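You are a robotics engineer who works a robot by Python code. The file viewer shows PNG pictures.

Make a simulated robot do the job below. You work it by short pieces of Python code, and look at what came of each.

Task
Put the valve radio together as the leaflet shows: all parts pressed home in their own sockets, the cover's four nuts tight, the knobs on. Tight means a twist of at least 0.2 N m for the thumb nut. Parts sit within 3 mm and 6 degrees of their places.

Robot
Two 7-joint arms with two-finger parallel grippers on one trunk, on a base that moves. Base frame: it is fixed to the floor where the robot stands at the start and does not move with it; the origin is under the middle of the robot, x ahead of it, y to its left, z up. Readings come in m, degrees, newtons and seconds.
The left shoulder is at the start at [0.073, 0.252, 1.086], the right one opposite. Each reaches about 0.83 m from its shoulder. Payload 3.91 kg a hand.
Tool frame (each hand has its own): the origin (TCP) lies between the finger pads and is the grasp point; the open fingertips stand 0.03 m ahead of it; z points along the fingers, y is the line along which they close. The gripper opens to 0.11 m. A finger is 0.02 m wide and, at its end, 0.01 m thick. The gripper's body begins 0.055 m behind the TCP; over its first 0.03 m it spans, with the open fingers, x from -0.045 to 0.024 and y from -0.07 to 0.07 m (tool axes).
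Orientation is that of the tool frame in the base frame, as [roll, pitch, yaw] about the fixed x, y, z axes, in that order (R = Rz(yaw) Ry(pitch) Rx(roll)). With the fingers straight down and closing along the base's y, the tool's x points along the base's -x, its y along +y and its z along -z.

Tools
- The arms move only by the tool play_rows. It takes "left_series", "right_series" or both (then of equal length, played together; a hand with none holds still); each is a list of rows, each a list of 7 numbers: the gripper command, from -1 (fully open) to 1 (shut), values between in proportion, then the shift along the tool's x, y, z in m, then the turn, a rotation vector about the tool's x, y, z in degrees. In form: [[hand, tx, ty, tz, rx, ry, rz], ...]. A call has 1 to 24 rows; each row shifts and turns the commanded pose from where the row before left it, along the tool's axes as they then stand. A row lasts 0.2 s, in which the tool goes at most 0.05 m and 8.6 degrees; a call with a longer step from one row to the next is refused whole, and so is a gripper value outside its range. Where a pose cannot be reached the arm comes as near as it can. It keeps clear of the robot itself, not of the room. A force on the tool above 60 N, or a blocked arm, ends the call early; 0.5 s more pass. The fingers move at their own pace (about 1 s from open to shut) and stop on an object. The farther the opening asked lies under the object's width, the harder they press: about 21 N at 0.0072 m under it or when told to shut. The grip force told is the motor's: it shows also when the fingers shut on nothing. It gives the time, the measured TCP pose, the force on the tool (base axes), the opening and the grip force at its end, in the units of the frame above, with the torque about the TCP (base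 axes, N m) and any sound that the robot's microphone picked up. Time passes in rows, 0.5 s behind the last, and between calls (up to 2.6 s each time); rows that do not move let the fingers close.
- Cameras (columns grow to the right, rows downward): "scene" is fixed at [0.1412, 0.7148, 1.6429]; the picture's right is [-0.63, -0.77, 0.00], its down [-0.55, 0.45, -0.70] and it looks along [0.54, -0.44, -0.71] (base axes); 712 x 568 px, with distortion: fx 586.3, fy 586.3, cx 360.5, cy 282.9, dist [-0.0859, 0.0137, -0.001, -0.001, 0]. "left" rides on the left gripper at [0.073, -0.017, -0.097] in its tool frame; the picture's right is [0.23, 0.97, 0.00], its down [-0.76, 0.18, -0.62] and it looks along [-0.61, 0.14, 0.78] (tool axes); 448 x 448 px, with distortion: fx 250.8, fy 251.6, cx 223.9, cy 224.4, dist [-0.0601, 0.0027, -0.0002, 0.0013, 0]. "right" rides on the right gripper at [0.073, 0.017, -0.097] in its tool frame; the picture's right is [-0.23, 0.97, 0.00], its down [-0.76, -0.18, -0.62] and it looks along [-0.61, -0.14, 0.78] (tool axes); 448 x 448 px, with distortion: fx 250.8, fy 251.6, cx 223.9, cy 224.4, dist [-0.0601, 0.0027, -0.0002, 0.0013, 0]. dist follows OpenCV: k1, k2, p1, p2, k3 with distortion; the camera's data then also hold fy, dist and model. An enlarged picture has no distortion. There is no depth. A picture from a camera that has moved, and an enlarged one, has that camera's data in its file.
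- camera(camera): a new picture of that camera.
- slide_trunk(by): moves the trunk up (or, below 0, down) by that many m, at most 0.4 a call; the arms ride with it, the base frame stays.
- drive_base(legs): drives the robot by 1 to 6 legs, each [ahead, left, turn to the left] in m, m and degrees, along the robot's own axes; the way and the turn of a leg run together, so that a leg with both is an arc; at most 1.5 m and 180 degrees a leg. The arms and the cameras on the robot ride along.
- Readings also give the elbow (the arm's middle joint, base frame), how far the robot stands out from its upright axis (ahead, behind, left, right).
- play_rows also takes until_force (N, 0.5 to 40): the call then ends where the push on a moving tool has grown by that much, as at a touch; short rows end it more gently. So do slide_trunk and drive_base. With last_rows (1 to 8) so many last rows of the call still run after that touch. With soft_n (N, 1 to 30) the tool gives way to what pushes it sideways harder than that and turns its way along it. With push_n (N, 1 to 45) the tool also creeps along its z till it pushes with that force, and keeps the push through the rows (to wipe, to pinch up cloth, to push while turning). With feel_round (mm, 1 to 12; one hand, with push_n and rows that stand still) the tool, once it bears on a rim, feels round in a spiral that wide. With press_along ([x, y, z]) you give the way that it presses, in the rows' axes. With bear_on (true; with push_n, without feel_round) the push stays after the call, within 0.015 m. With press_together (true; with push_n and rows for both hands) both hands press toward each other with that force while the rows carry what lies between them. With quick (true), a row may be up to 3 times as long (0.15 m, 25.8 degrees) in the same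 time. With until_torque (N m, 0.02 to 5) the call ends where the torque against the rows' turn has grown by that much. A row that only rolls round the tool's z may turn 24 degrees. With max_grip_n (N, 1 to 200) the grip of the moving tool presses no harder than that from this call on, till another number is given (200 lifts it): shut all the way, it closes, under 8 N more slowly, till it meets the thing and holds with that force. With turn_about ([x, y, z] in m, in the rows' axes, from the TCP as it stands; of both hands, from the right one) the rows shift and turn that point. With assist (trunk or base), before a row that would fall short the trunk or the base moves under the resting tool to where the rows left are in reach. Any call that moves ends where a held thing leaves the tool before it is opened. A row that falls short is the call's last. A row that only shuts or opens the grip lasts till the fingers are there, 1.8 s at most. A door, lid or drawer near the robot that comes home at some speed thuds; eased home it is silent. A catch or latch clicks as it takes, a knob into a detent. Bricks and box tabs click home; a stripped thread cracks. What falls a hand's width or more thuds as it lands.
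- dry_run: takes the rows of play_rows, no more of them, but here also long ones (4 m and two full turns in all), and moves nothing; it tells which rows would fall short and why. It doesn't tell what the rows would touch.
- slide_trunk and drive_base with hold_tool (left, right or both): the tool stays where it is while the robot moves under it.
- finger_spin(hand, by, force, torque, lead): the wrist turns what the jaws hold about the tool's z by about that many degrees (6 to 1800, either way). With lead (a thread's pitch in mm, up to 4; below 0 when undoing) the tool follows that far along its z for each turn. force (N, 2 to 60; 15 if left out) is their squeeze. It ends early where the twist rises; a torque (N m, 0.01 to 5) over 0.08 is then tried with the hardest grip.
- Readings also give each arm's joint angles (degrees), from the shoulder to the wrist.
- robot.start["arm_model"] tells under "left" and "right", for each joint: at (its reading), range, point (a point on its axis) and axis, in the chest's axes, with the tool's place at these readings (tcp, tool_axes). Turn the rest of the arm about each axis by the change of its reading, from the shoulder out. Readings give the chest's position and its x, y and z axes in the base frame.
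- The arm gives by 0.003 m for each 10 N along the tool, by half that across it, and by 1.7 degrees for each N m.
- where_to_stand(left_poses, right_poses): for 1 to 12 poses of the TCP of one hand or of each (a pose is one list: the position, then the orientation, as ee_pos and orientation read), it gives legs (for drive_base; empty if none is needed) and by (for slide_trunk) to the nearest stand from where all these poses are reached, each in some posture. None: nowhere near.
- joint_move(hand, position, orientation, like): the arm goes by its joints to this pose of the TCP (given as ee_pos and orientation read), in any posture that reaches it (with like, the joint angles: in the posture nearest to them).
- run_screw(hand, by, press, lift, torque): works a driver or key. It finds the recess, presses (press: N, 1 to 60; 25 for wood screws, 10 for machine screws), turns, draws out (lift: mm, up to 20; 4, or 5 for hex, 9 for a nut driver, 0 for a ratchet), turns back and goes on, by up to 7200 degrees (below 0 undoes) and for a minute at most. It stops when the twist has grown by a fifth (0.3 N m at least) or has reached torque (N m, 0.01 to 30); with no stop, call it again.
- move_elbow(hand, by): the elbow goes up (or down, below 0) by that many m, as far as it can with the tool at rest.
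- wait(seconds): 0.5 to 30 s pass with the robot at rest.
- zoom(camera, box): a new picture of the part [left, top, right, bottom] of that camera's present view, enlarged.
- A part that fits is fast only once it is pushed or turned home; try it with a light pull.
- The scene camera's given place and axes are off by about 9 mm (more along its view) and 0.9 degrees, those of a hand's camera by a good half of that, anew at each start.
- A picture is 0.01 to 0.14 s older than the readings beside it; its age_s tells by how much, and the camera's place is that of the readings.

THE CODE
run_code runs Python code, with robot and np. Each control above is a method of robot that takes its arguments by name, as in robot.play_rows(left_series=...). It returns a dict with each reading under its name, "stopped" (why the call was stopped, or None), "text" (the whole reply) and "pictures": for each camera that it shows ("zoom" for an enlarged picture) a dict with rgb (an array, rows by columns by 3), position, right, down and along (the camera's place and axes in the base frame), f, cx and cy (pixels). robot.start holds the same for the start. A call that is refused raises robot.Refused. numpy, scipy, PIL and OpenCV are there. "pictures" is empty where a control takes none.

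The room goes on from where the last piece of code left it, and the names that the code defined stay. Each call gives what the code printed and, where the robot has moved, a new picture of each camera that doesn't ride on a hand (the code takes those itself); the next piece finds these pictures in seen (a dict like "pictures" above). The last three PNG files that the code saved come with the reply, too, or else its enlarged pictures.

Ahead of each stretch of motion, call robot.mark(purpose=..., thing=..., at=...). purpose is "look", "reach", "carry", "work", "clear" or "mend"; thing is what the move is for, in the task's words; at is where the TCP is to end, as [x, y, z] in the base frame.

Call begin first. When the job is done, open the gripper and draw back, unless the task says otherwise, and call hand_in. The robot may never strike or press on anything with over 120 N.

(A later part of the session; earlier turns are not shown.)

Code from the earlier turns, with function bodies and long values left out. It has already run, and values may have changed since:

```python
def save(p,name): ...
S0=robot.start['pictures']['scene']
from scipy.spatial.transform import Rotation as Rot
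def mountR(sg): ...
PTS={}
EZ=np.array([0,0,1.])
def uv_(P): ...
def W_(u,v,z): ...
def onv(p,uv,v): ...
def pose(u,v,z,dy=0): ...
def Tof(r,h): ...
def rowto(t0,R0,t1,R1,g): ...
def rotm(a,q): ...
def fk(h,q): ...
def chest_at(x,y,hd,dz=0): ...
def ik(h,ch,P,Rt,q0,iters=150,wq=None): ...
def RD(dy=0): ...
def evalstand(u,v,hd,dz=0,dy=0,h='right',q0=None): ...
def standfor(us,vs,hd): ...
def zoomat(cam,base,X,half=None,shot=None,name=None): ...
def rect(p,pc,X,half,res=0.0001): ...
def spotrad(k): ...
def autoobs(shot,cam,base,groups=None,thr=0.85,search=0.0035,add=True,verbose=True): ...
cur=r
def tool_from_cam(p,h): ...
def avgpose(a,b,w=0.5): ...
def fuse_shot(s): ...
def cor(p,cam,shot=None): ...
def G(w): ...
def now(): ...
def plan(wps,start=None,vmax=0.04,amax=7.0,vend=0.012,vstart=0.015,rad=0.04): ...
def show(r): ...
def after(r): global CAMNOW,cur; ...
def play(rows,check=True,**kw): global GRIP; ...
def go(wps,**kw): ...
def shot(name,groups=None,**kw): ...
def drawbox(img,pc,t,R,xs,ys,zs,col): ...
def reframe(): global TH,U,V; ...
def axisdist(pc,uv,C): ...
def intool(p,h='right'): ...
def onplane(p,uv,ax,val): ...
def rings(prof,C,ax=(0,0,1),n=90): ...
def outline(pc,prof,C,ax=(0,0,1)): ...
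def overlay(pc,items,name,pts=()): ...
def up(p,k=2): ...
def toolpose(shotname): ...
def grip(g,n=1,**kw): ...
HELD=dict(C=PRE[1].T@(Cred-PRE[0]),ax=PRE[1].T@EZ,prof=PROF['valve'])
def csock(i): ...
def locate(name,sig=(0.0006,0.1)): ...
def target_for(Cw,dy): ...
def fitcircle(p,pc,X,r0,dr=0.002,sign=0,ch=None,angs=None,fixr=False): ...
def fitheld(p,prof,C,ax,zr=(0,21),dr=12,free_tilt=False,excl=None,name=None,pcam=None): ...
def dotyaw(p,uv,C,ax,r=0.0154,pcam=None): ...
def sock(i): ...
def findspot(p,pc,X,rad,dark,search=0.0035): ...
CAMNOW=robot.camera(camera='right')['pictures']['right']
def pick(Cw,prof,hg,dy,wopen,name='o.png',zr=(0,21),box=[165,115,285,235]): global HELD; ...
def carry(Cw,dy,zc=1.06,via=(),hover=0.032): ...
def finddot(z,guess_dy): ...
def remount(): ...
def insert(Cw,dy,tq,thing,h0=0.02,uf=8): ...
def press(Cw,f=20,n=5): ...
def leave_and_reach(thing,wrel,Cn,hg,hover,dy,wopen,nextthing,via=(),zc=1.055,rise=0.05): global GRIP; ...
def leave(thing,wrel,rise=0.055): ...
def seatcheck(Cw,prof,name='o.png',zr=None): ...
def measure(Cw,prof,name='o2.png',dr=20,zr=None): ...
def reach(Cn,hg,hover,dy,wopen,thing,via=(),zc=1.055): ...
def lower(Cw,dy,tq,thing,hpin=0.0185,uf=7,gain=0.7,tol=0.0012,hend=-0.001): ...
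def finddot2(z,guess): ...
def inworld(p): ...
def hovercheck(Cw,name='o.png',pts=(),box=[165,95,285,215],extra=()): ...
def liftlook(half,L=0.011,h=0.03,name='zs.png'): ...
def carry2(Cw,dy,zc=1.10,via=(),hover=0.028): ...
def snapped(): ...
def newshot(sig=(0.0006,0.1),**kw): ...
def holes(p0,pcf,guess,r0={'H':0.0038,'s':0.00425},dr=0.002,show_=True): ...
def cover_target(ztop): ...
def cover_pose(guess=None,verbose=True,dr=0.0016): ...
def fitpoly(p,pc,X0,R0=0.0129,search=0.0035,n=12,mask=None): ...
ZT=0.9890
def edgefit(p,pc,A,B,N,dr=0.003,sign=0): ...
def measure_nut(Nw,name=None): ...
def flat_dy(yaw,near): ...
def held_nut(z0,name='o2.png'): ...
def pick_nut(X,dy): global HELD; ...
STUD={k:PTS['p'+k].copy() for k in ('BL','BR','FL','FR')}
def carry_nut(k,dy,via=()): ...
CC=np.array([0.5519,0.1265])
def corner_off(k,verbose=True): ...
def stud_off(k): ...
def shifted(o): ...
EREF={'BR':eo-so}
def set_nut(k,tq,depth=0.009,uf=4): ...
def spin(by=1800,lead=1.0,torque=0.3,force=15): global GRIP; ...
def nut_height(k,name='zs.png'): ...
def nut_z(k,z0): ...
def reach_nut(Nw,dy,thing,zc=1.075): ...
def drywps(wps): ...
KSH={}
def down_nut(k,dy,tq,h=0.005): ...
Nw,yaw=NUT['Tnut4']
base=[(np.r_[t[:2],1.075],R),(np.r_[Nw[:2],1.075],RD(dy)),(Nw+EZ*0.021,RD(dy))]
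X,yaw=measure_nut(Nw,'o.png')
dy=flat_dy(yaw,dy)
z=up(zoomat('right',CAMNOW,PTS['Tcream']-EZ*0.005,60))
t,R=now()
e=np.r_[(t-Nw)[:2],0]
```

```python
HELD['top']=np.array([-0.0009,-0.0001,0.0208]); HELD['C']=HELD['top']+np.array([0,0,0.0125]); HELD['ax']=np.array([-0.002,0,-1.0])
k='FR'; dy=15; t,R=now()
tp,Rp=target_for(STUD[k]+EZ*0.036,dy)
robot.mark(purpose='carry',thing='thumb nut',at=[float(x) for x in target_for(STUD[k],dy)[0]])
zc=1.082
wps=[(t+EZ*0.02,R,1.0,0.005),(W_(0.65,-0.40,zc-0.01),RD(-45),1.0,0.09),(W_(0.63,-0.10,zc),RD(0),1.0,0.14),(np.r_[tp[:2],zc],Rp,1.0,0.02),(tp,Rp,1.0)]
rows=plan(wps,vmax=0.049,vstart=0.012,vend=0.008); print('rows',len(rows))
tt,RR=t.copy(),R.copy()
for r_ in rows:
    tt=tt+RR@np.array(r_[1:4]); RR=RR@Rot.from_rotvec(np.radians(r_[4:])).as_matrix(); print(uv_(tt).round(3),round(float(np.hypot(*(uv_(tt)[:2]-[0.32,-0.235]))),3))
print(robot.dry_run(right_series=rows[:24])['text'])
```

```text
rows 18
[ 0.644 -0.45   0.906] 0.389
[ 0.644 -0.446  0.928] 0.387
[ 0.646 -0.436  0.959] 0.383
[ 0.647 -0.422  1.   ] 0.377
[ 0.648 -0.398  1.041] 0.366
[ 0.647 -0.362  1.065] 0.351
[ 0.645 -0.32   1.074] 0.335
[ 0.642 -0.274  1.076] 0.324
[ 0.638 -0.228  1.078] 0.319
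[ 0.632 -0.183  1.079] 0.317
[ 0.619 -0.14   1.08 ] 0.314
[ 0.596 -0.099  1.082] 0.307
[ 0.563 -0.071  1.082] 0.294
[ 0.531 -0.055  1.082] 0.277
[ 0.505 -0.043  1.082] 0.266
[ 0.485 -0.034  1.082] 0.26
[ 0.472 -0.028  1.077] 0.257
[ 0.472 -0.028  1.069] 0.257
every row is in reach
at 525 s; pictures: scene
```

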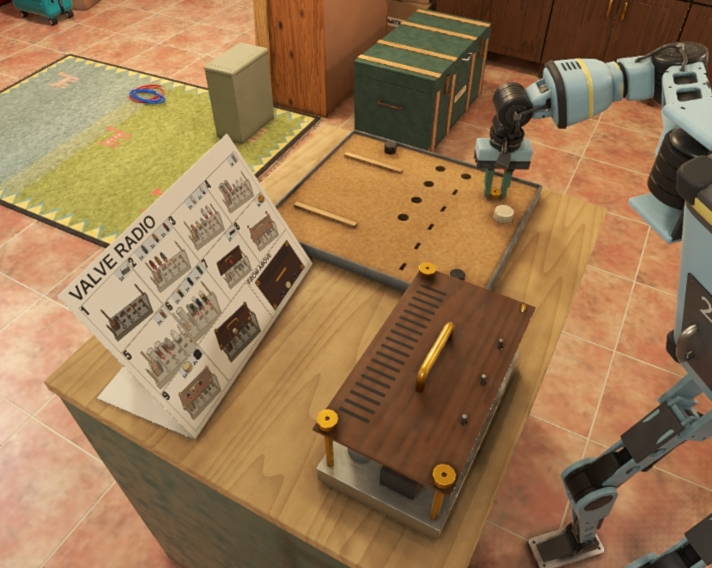

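```python
play(rows)
so=stud_off(k); eo=corner_off(k); print(so,eo); EREF[k]=eo-so; tq=shifted(so)
print('nut rel stud',uv_(tq[0]+tq[1]@HELD['C']-STUD[k])*1000)
save(up(CAMNOW),'c.png')
```

```text
t 529.0 stopped None | uvz [ 0.4742 -0.0274  1.0706] tilt u,v,yaw [ 0.38 -0.01 14.51] | F [-0.2 -0.6  0.4] M [-0.05  0.04  0.01] | w 0.0246 f 20.5 | q [113.7, 56.8, -69.3, 140.7, -73.3, 102.7, -62.3] elb [ 0.65 -0.27  1.18]
   >> right joints allow a turn about the tool's z of: [240.0, -110.0]
  stud tip [-0.58  0.53] 1.97 0.96
  edge u [(0.002, -2.0, 0.97), (0.018, -2.0, 0.97), (0.034, -1.95, 1.0), (0.05, -0.4, 0.7), (0.066, -0.43, 0.82)]
  edge v [(0.002, 1.0, 1.0), (0.018, 1.0, 1.0), (0.034, 0.1, 0.05), (0.05, -1.55, 0.1), (0.066, -1.4, 0.23)]
[-0.0006  0.0005] [-0.002  0.001]
nut rel stud [ 2.5527  0.2433 37.4076]
at 529 s; pictures: scene, o.png, c.png
```

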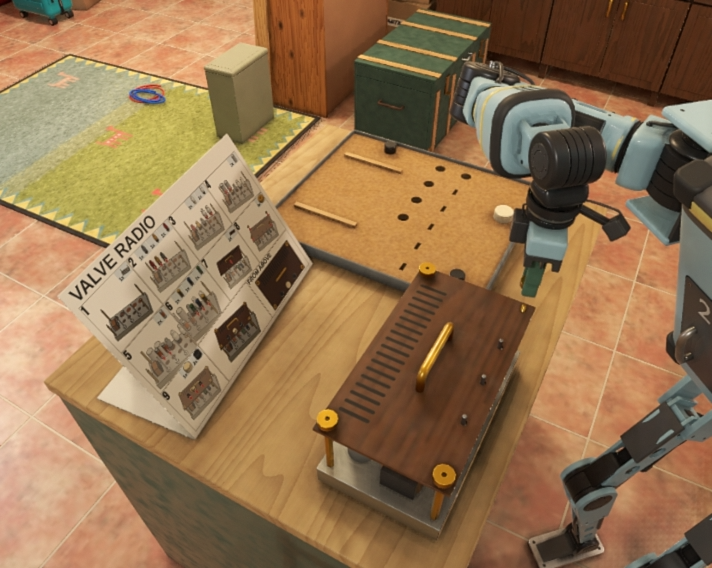

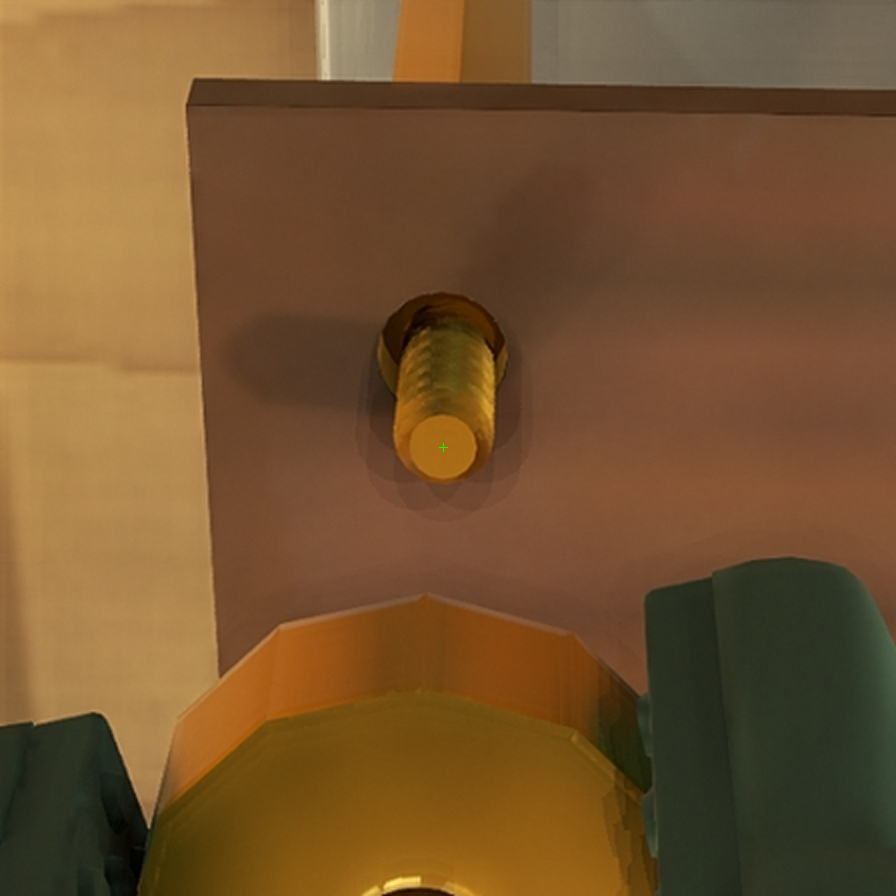

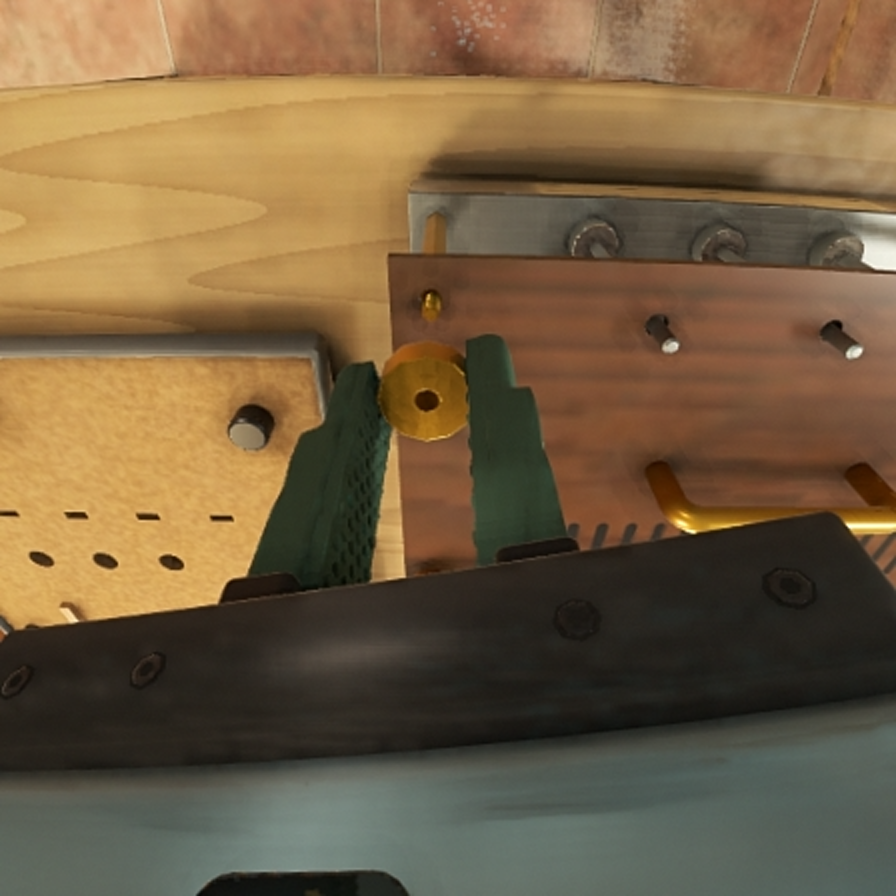

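```python
z=up(zoomat('right',CAMNOW,PTS['TknobA']-EZ*0.008,38)); KSH['A1']=(z,inworld(z)); save(z,'k1.png')
z=up(zoomat('right',CAMNOW,PTS['s3']-EZ*0.005,38)); KSH['s3']=(z,inworld(z)); save(z,'k2.png')
tq=down_nut(k,dy,tq,0.006)
save(up(zoomat('right',CAMNOW,STUD[k],60)),'c.png')
```

```text
t 530.5 stopped None | uvz [ 0.473  -0.0281  1.039 ] tilt u,v,yaw [-0.22 -0.18 15.02] | F [-0.7  0.7 -0.9] M [-0.03 -0.01 -0.02] | w 0.0246 f 21.1 | q [109.3, 57.2, -71.8, 142.6, -79.3, 101.0, -62.6] elb [ 0.65 -0.27  1.17]
   >> right joints allow a turn about the tool's z of: [230.0, -110.0]
  edge u [(0.002, -1.35, 1.0), (0.018, -1.35, 1.0), (0.034, -1.3, 0.75), (0.05, 0.65, 0.93), (0.066, 0.6, 0.55)]
  edge v [(0.002, 0.5, 1.0), (0.018, -1.4, 0.28), (0.034, -0.93, 0.05), (0.05, 0.02, 0.15), (0.066, 0.45, 0.53)]
nut rel stud [ 0.8093 -0.2642  5.85  ]
by reading [ 0.8774 -0.2293  5.85  ]
at 530 s; pictures: scene, k1.png, k2.png, c.png
```

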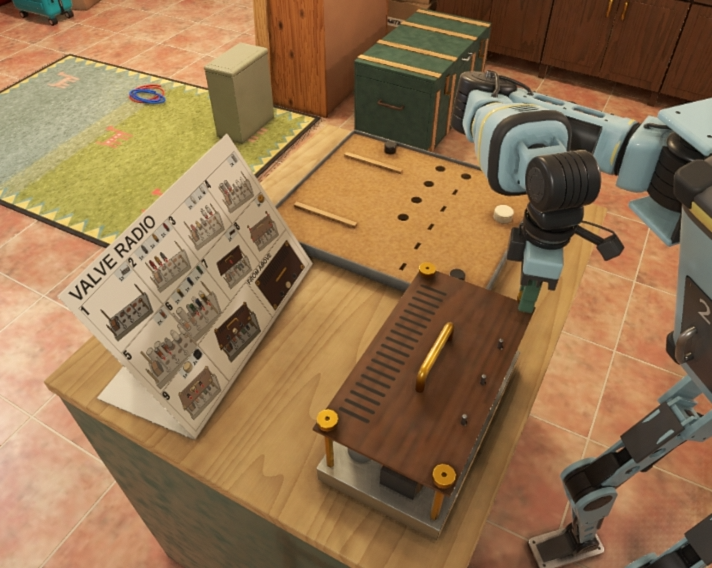

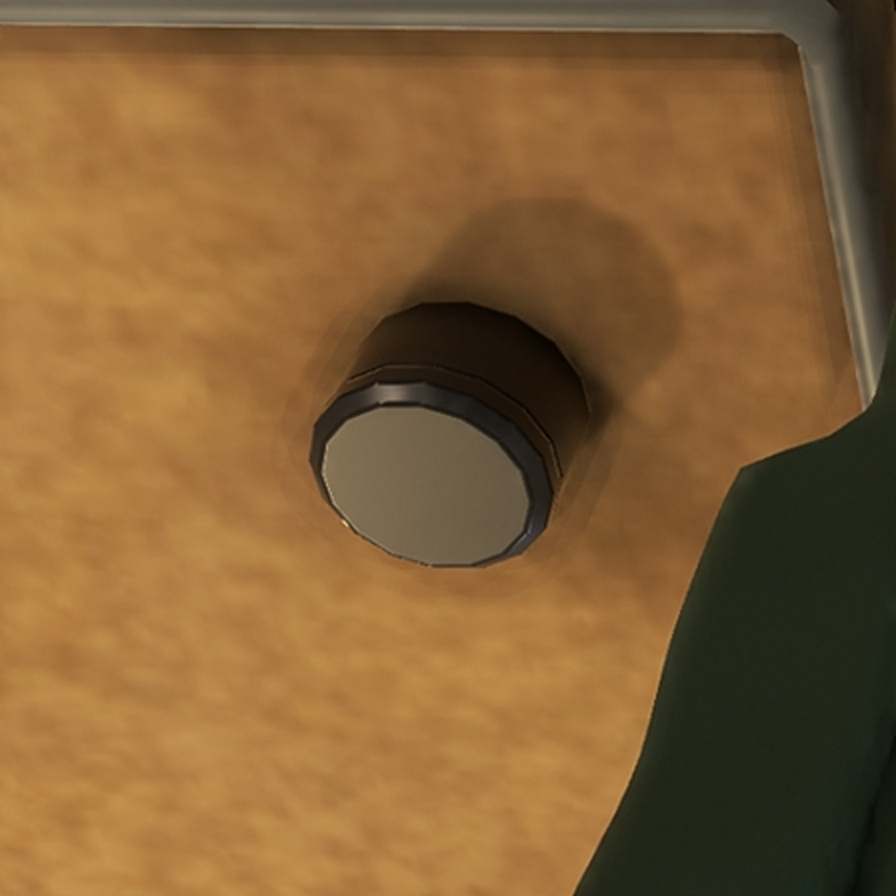

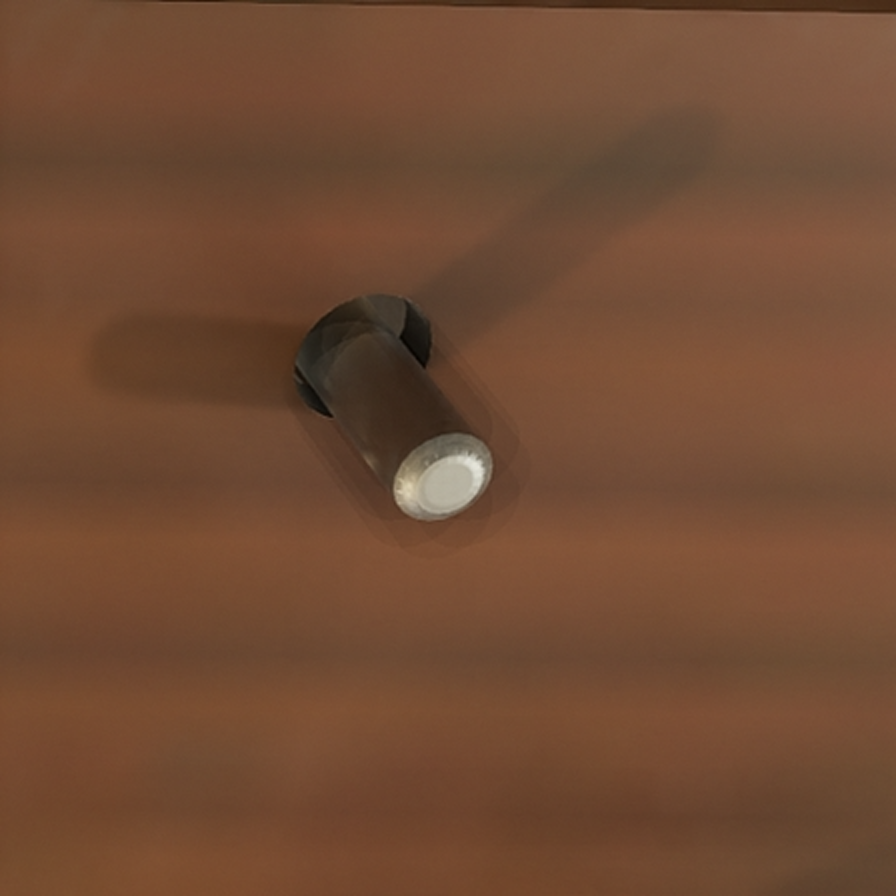

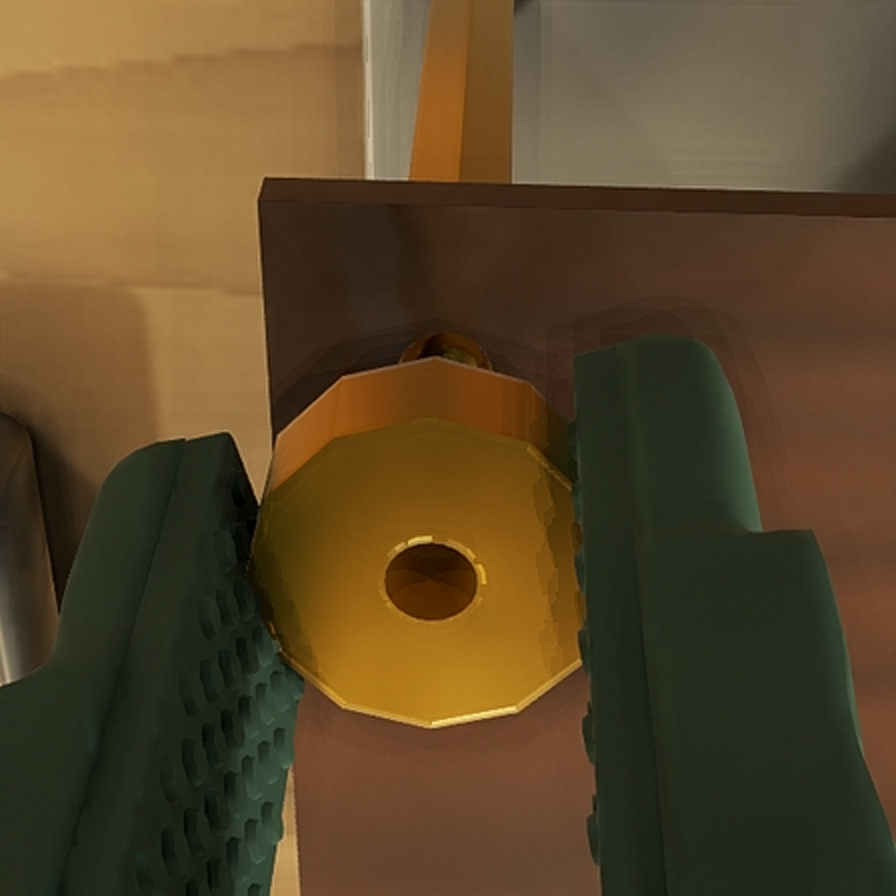

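```python
tq=set_nut(k,tq)
t,R=now(); print('by reading',uv_(t+R@HELD['C']-STUD[k])*1000)
save(up(zoomat('right',CAMNOW,STUD[k],60)),'c.png')
```

```text
t 531.8 stopped stopped in row 4 (right hand): the force on the tool changed by as much as was asked; the commanded pose now lies on the row's line, as far along as the tool got | uvz [ 0.4727 -0.0276  1.0339] tilt u,v,yaw [-0.19 -0.15 15.06] | F [ 0.1 -0.1 -1.1] M [-0.05 -0.01  0.02] | w 0.0246 f 21.4 | q [108.5, 57.0, -72.2, 142.6, -80.5, 100.6, -62.6] elb [ 0.65 -0.27  1.16]
   >> right joints allow a turn about the tool's z of: [230.0, -110.0] / stopped in row 4 (right hand): the force on the tool changed by as much as was asked; the commanded pose now lies on the row's line, as far along as the tool got
nut rel stud [-0.7472  0.9112  0.7528]
by reading [0.5708 0.2462 0.7528]
at 532 s; pictures: scene, c.png
```

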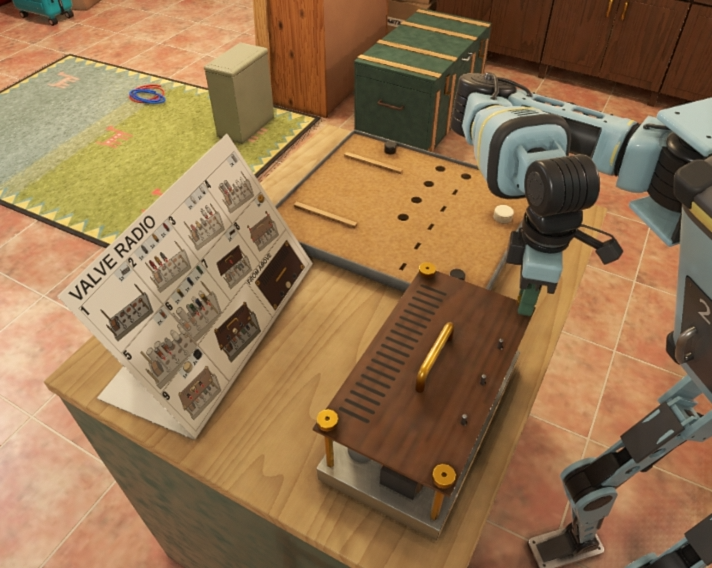

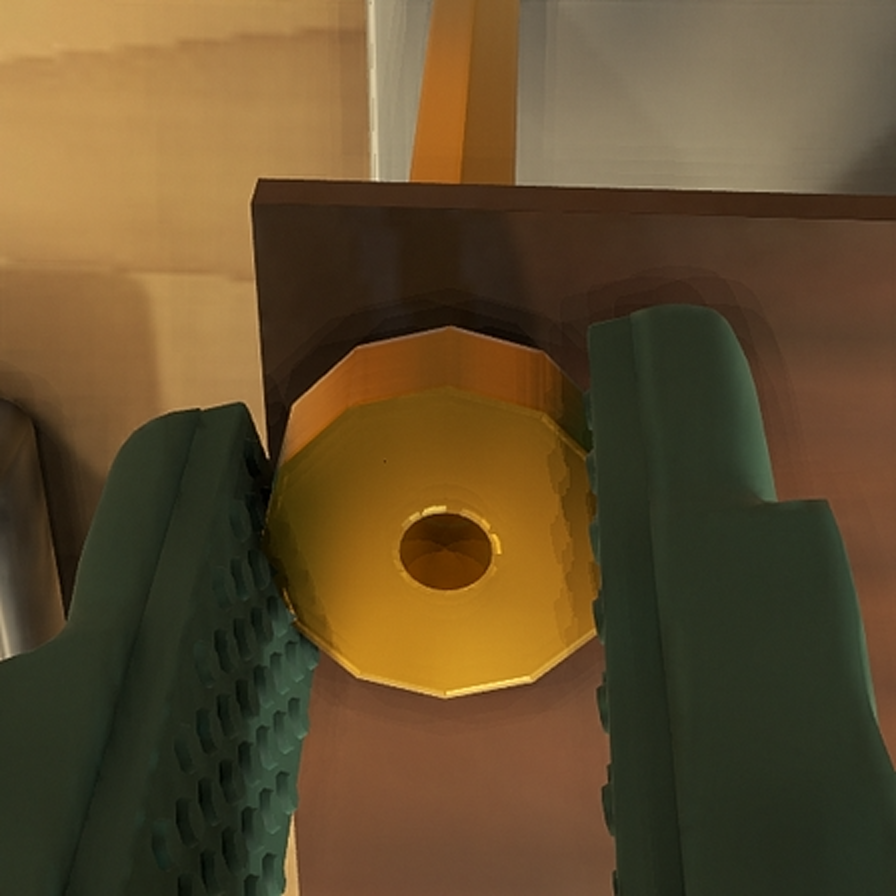

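```python
print(corner_off(k)); print(corner_off(k))
t,R=now(); print(uv_(t))
Ct=held_nut(0.0208)
z=up(zoomat('right',CAMNOW,W_(0.462,-0.036,ZT),38)); zw=inworld(z)
overlay(zw,[],'o.png',[W_(CC[0]-0.095,CC[1]-0.17,ZT),W_(CC[0]-0.095,CC[1]-0.17,ZT-0.004)])
p=up(zoomat('scene',S0,STUD[k]+EZ*0.003,28)); save(p,'s.png')
```

```text
edge u [(0.002, -1.1, 1.0), (0.018, -1.15, 1.0), (0.034, -1.1, 0.72), (0.05, 0.95, 1.0), (0.066, 0.9, 0.88)]
  edge v [(0.002, -0.2, 1.0), (0.018, -0.23, 0.42), (0.034, 0.2, 0.2), (0.05, 0.15, 0.15), (0.066, -0.95, 0.15)]
[-0.0001 -0.0002]
  edge u [(0.002, -1.1, 1.0), (0.018, -1.15, 1.0), (0.034, -1.1, 0.72), (0.05, 0.92, 1.0), (0.066, 0.9, 0.88)]
  edge v [(0.002, -0.2, 1.0), (0.018, -0.23, 0.42), (0.034, 0.27, 0.23), (0.05, 0.15, 0.15), (0.066, -0.98, 0.17)]
[-0.0001 -0.0002]
[ 0.4727 -0.0276  1.0339]
held nut [-0.0014 -0.0004  0.0208] 29.4 1.87 hole [-0.001  -0.0002  0.0208] 0.0034 1.0
at 532 s; pictures: o2.png, o.png, s.png
```

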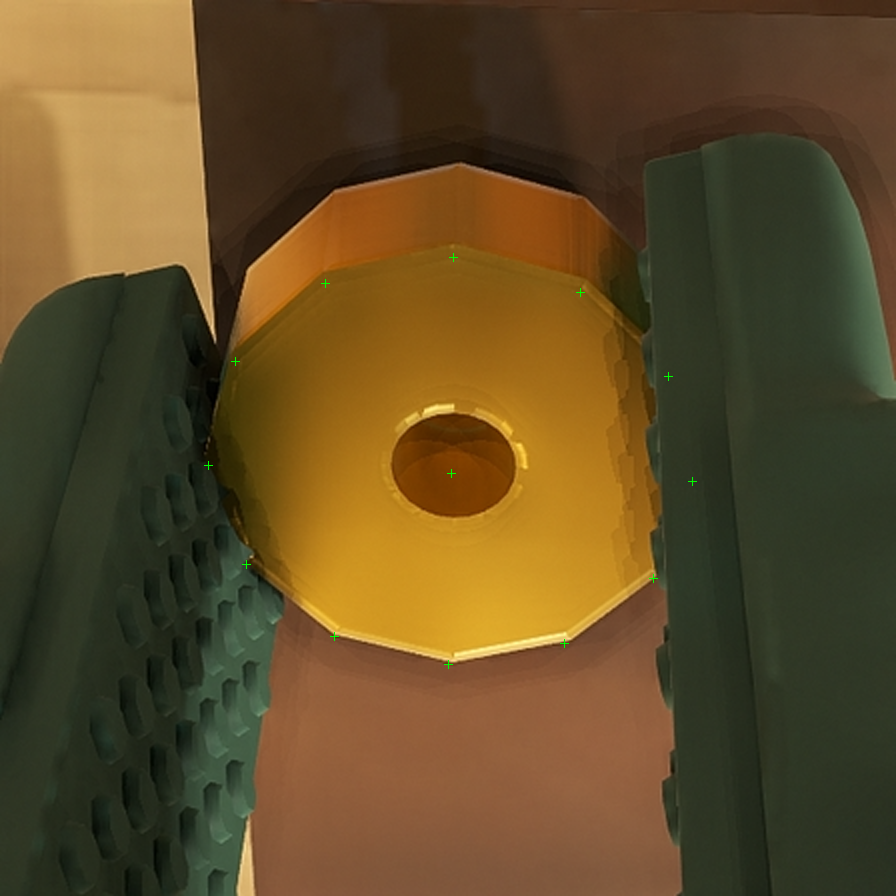

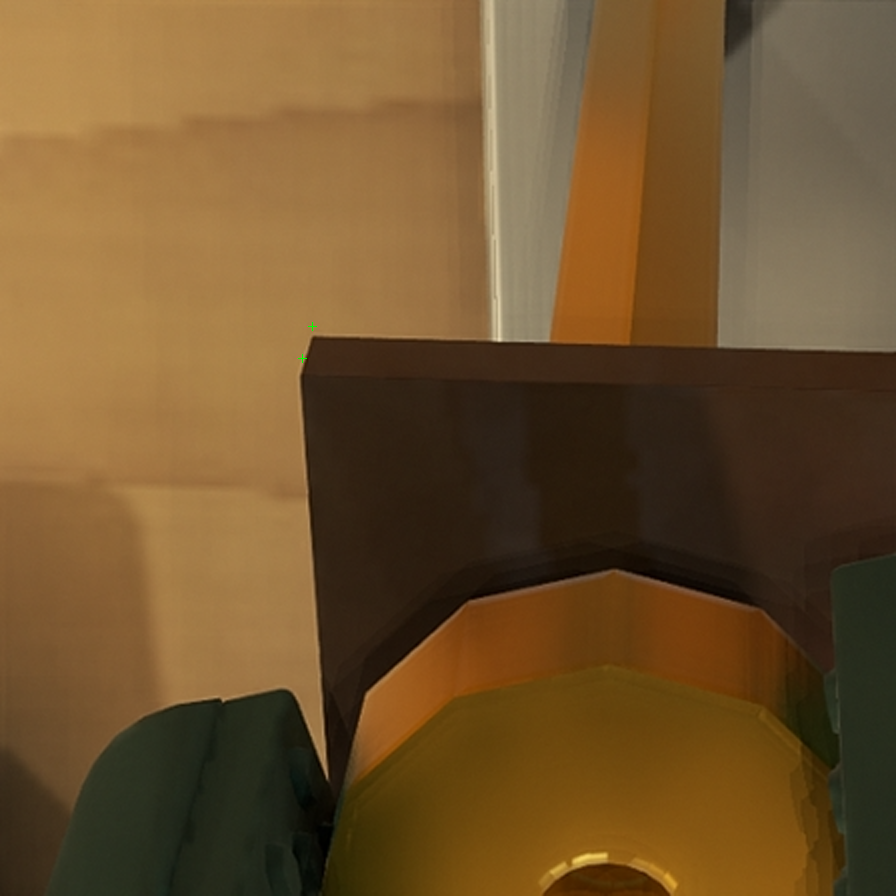

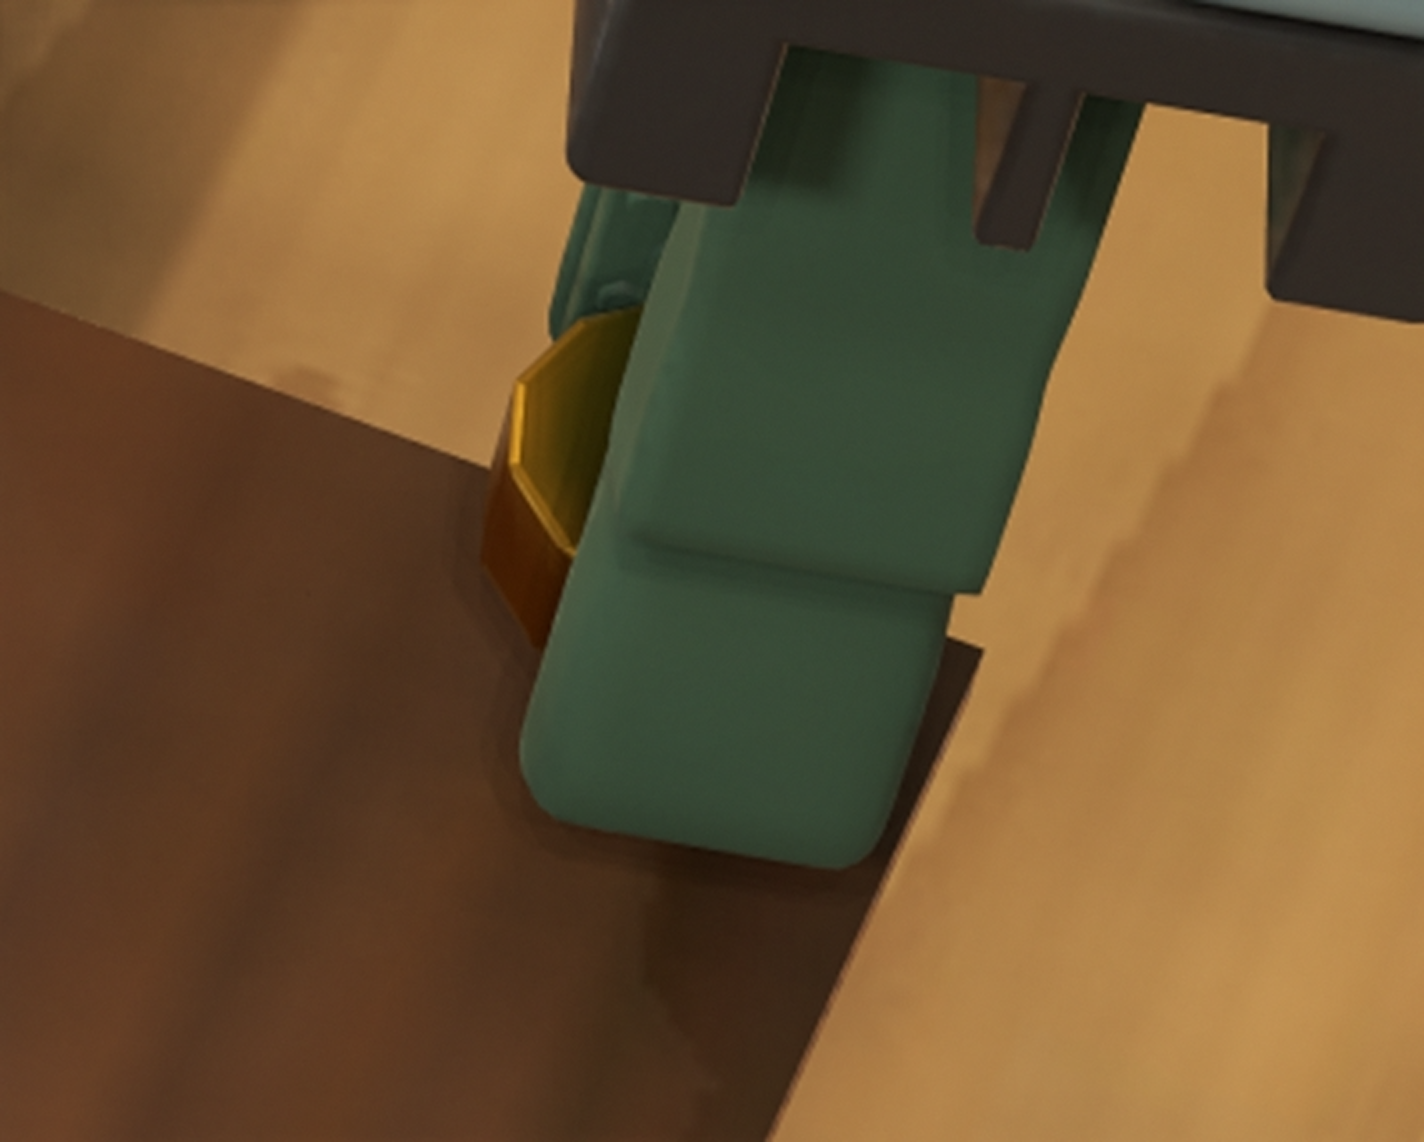

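```python
t,R=now(); c=W_(0.0001,-0.0009,0)
robot.mark(purpose='work',thing='thumb nut',at=[float(x) for x in t+c-EZ*0.0055])
rows=[rowto(t,R,t+c,R,1.0)]+[[1.0,0,0,0.002,0,0,0]]*5
r=play(rows,until_force=5,check=False)
corner_off(k); t,R=now(); print('by reading',uv_(t+R@HELD['C']-STUD[k])*1000)
save(up(zoomat('right',CAMNOW,STUD[k],60)),'c.png')
```

```text
t 533.5 stopped stopped in row 6 (right hand): the force on the tool changed by as much as was asked; the commanded pose now lies on the row's line, as far along as the tool got | uvz [ 0.4722 -0.0282  1.0275] tilt u,v,yaw [-0.14 -0.15 15.15] | F [ 0.1 -0.7  0. ] M [ 0.07  0.   -0.03] | w 0.0246 f 20.2 | q [107.6, 57.3, -72.6, 143.0, -81.7, 100.2, -62.8] elb [ 0.65 -0.27  1.16]
   >> right joints allow a turn about the tool's z of: [230.0, -110.0] / stopped in row 6 (right hand): the force on the tool changed by as much as was asked; the commanded pose now lies on the row's line, as far along as the tool got
  edge u [(0.002, -2.0, 1.0), (0.018, -2.0, 1.0), (0.034, -2.05, 0.82), (0.05, 0.05, 1.0), (0.066, -0.0, 0.88)]
  edge v [(0.002, 0.05, 0.95), (0.018, -0.03, 0.17), (0.034, -0.5, 0.1), (0.05, -0.33, 0.2), (0.066, 0.15, 0.55)]
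by reading [ 0.1481 -0.337  -5.6866]
at 533 s; pictures: scene, c.png
```

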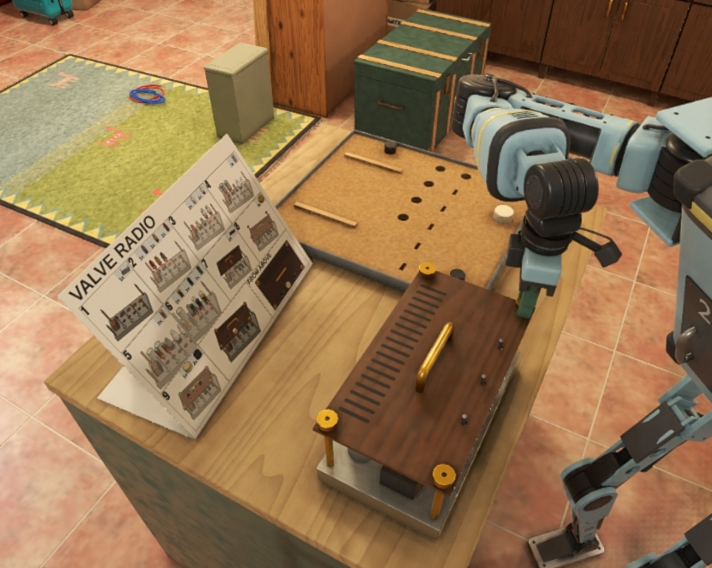

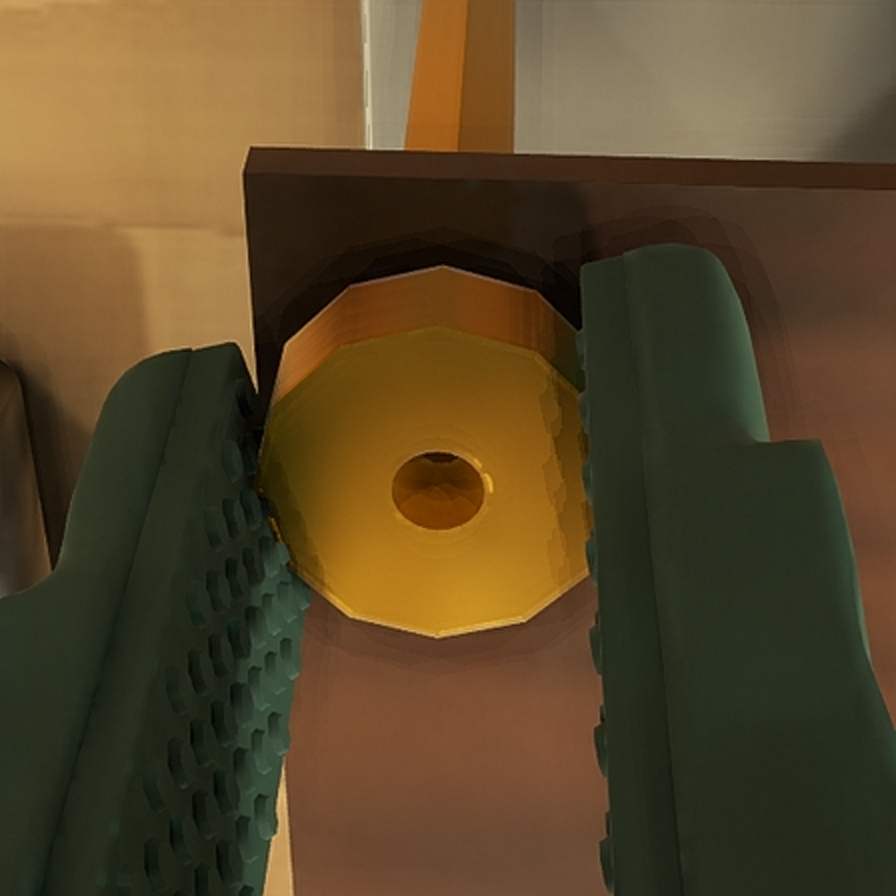

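```python
r=spin(by=700,lead=1.0,torque=0.255)
nut_z(k,1.005)
```

```text
t 569.1 stopped None | uvz [ 0.4734 -0.0266  1.0267] tilt u,v,yaw [   0.1    -0.71 -145.2 ] | F [ 0.1 -0.2  0.2] M [-0.03  0.    0.02] | w 0.0386 f 0.1 | q [87.4, 50.7, -50.5, 142.7, -84.6, 114.7, 99.2] elb [ 0.65 -0.25  1.08]
   >> fingers rolled: 700.0 / strokes: 5
scene: nut top z 1.0054 sideways 0.4 vertices 22.9 1.52
hand:  (-0.9, 1.0049) 20.9 stud in tool [-0.0009  0.0006  0.0269]
at 569 s; pictures: scene, 1681_zoom.png, 1682_zoom.png
```

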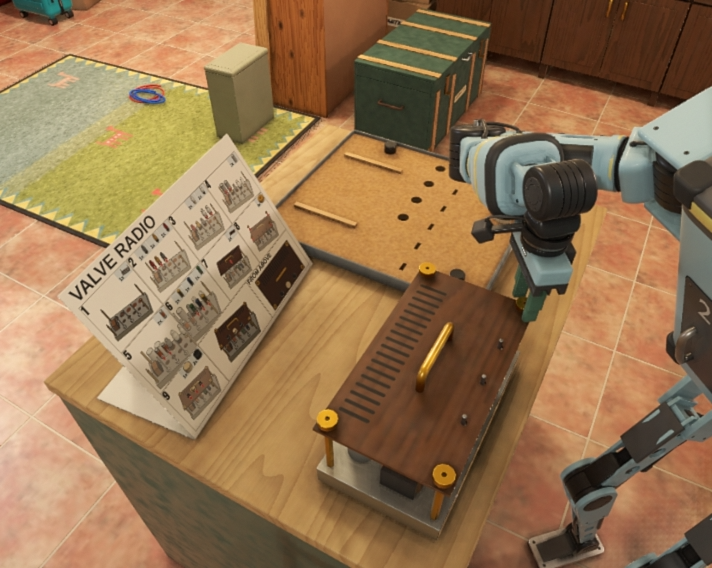

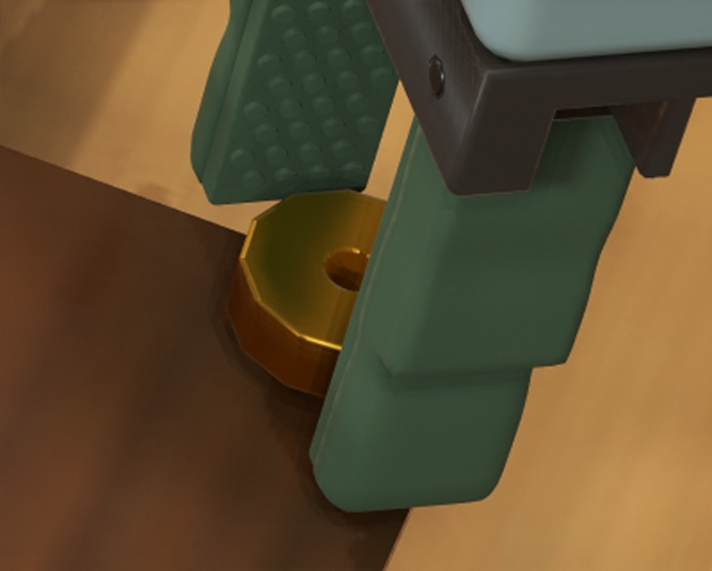

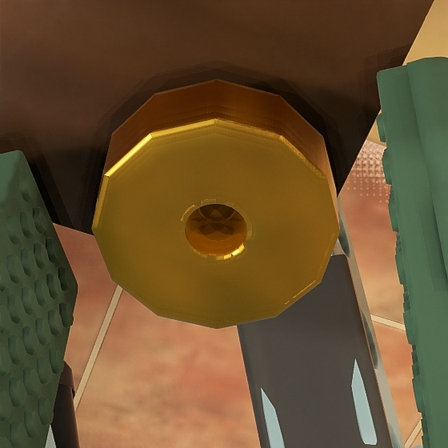

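```python
r=spin(by=1200,lead=1.0,torque=0.255)
nut_z(k,1.003)
```

```text
t 635.0 stopped None | uvz [ 0.4731 -0.0284  1.0237] tilt u,v,yaw [  0.16   0.27 164.95] | F [-1.   1.  -0.4] M [-0.    0.02 -0.02] | w 0.0389 f 0.0 | q [87.6, 51.3, -51.0, 142.9, -84.9, 113.6, 148.8] elb [ 0.64 -0.25  1.09]
   >> fingers rolled: 1130.0 / strokes: 7
scene: nut top z 1.0036 sideways -0.6 vertices 3.0 1.3
hand:  (0.5, 1.0016) 3.7 stud in tool [-0.0001 -0.0007  0.0238]
at 635 s; pictures: scene, 1686_zoom.png, 1687_zoom.png
```

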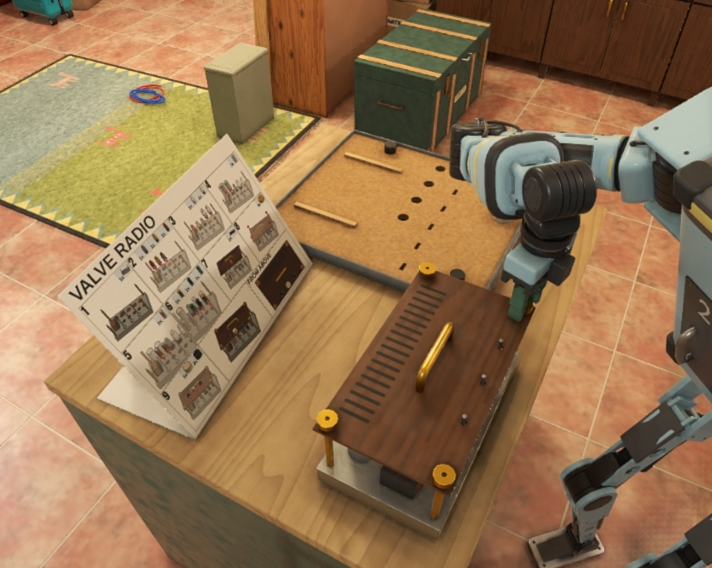

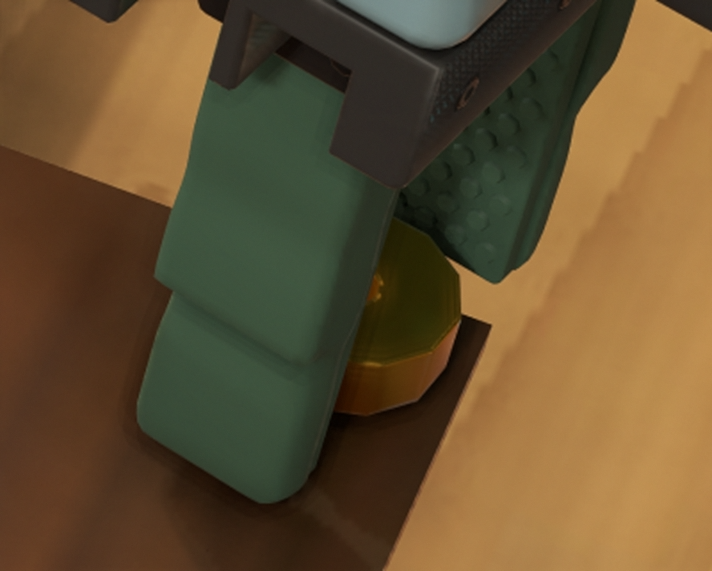

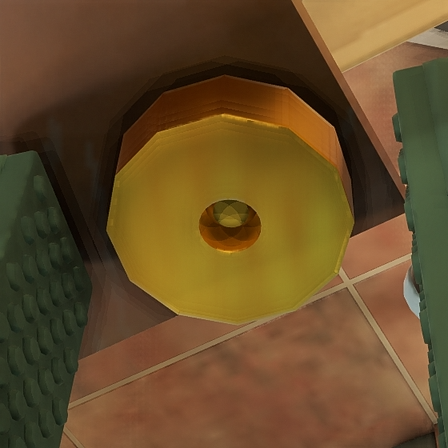

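```python
print(r['text'])
print(corner_off(k))
z=up(zoomat('right',CAMNOW,STUD[k]+EZ*0.003,38)); zw=inworld(z)
X,yaw,s=fitpoly(z,zw,np.r_[STUD[k][:2],1.003],0.0131,search=0.003); X2,r_,q=fitcircle(z,zw,X,0.0034,0.001,sign=1); print(uv_(X),uv_(X2),yaw,r_)
overlay(zw,[],'o.png',[X2,X2-EZ*0.003,W_(CC[0]-0.095,CC[1]-0.17,ZT)])
save(up(CAMNOW),'c.png')
```

```text
t: 635.0
left_ee_pos: [0.0216, 0.3653, 1.27]
left_orientation: [-179.9, 0.0, -110.2]
left_wrist_force: [0.1, 0.5, 0.2]
left_mean force: [0.21, 0.07, 0.0]
left_moment: [-0.01, -0.03, -0.01]
left_gripper_width: 0.1102
left_finger_force: 0.2
left_joint angles: [12.9, 139.3, 42.7, 110.1, 143.6, -91.5, 45.1]
left_elbow: [-0.2498, 0.2233, 1.4298]
right_ee_pos: [0.4464, 0.161, 1.0231]
right_orientation: [179.8, 0.1, 8.3]
right_wrist_force: [-1.3, 0.5, -0.4]
right_mean force: [0.21, 0.27, -0.1]
right_moment: [-0.01, 0.02, -0.02]
right_gripper_width: 0.0389
right_finger_force: 0.0
right_joint angles: [87.6, 51.3, -51.0, 142.9, -84.9, 113.6, 148.8]
right_elbow: [0.6907, 0.0258, 1.0878]
trunk travel left (down, up): [-0.431, 0.083]
robot x, y, heading: [0.1286, -0.0488, 69.6]
stands out: [0.406, 0.28, 0.534, 0.573]
chest position: [0.1437, -0.0184, 1.1795]
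chest axes: [[0.3193, 0.861, -0.3959], [-0.9376, 0.3477, 0.0], [0.1376, 0.3712, 0.9183]]
fingers rolled: 1130.0
strokes: 7
  edge u [(0.002, 0.65, 0.38), (0.018, -0.15, 0.05), (0.034, 0.65, 0.88), (0.05, -0.4, 0.1), (0.066, -0.5, 0.05)]
  edge v [(0.002, -0.4, 0.95), (0.018, -0.35, 1.0), (0.034, -0.35, 0.93), (0.05, -0.35, 1.0), (0.066, -0.35, 0.53)]
[ 0.0006 -0.0003]
[ 0.4738 -0.0284  1.003 ] [ 0.4736 -0.0287  1.003 ] 2.997322418157676 0.0033424787485032306
at 635 s; pictures: o.png, c.png
```

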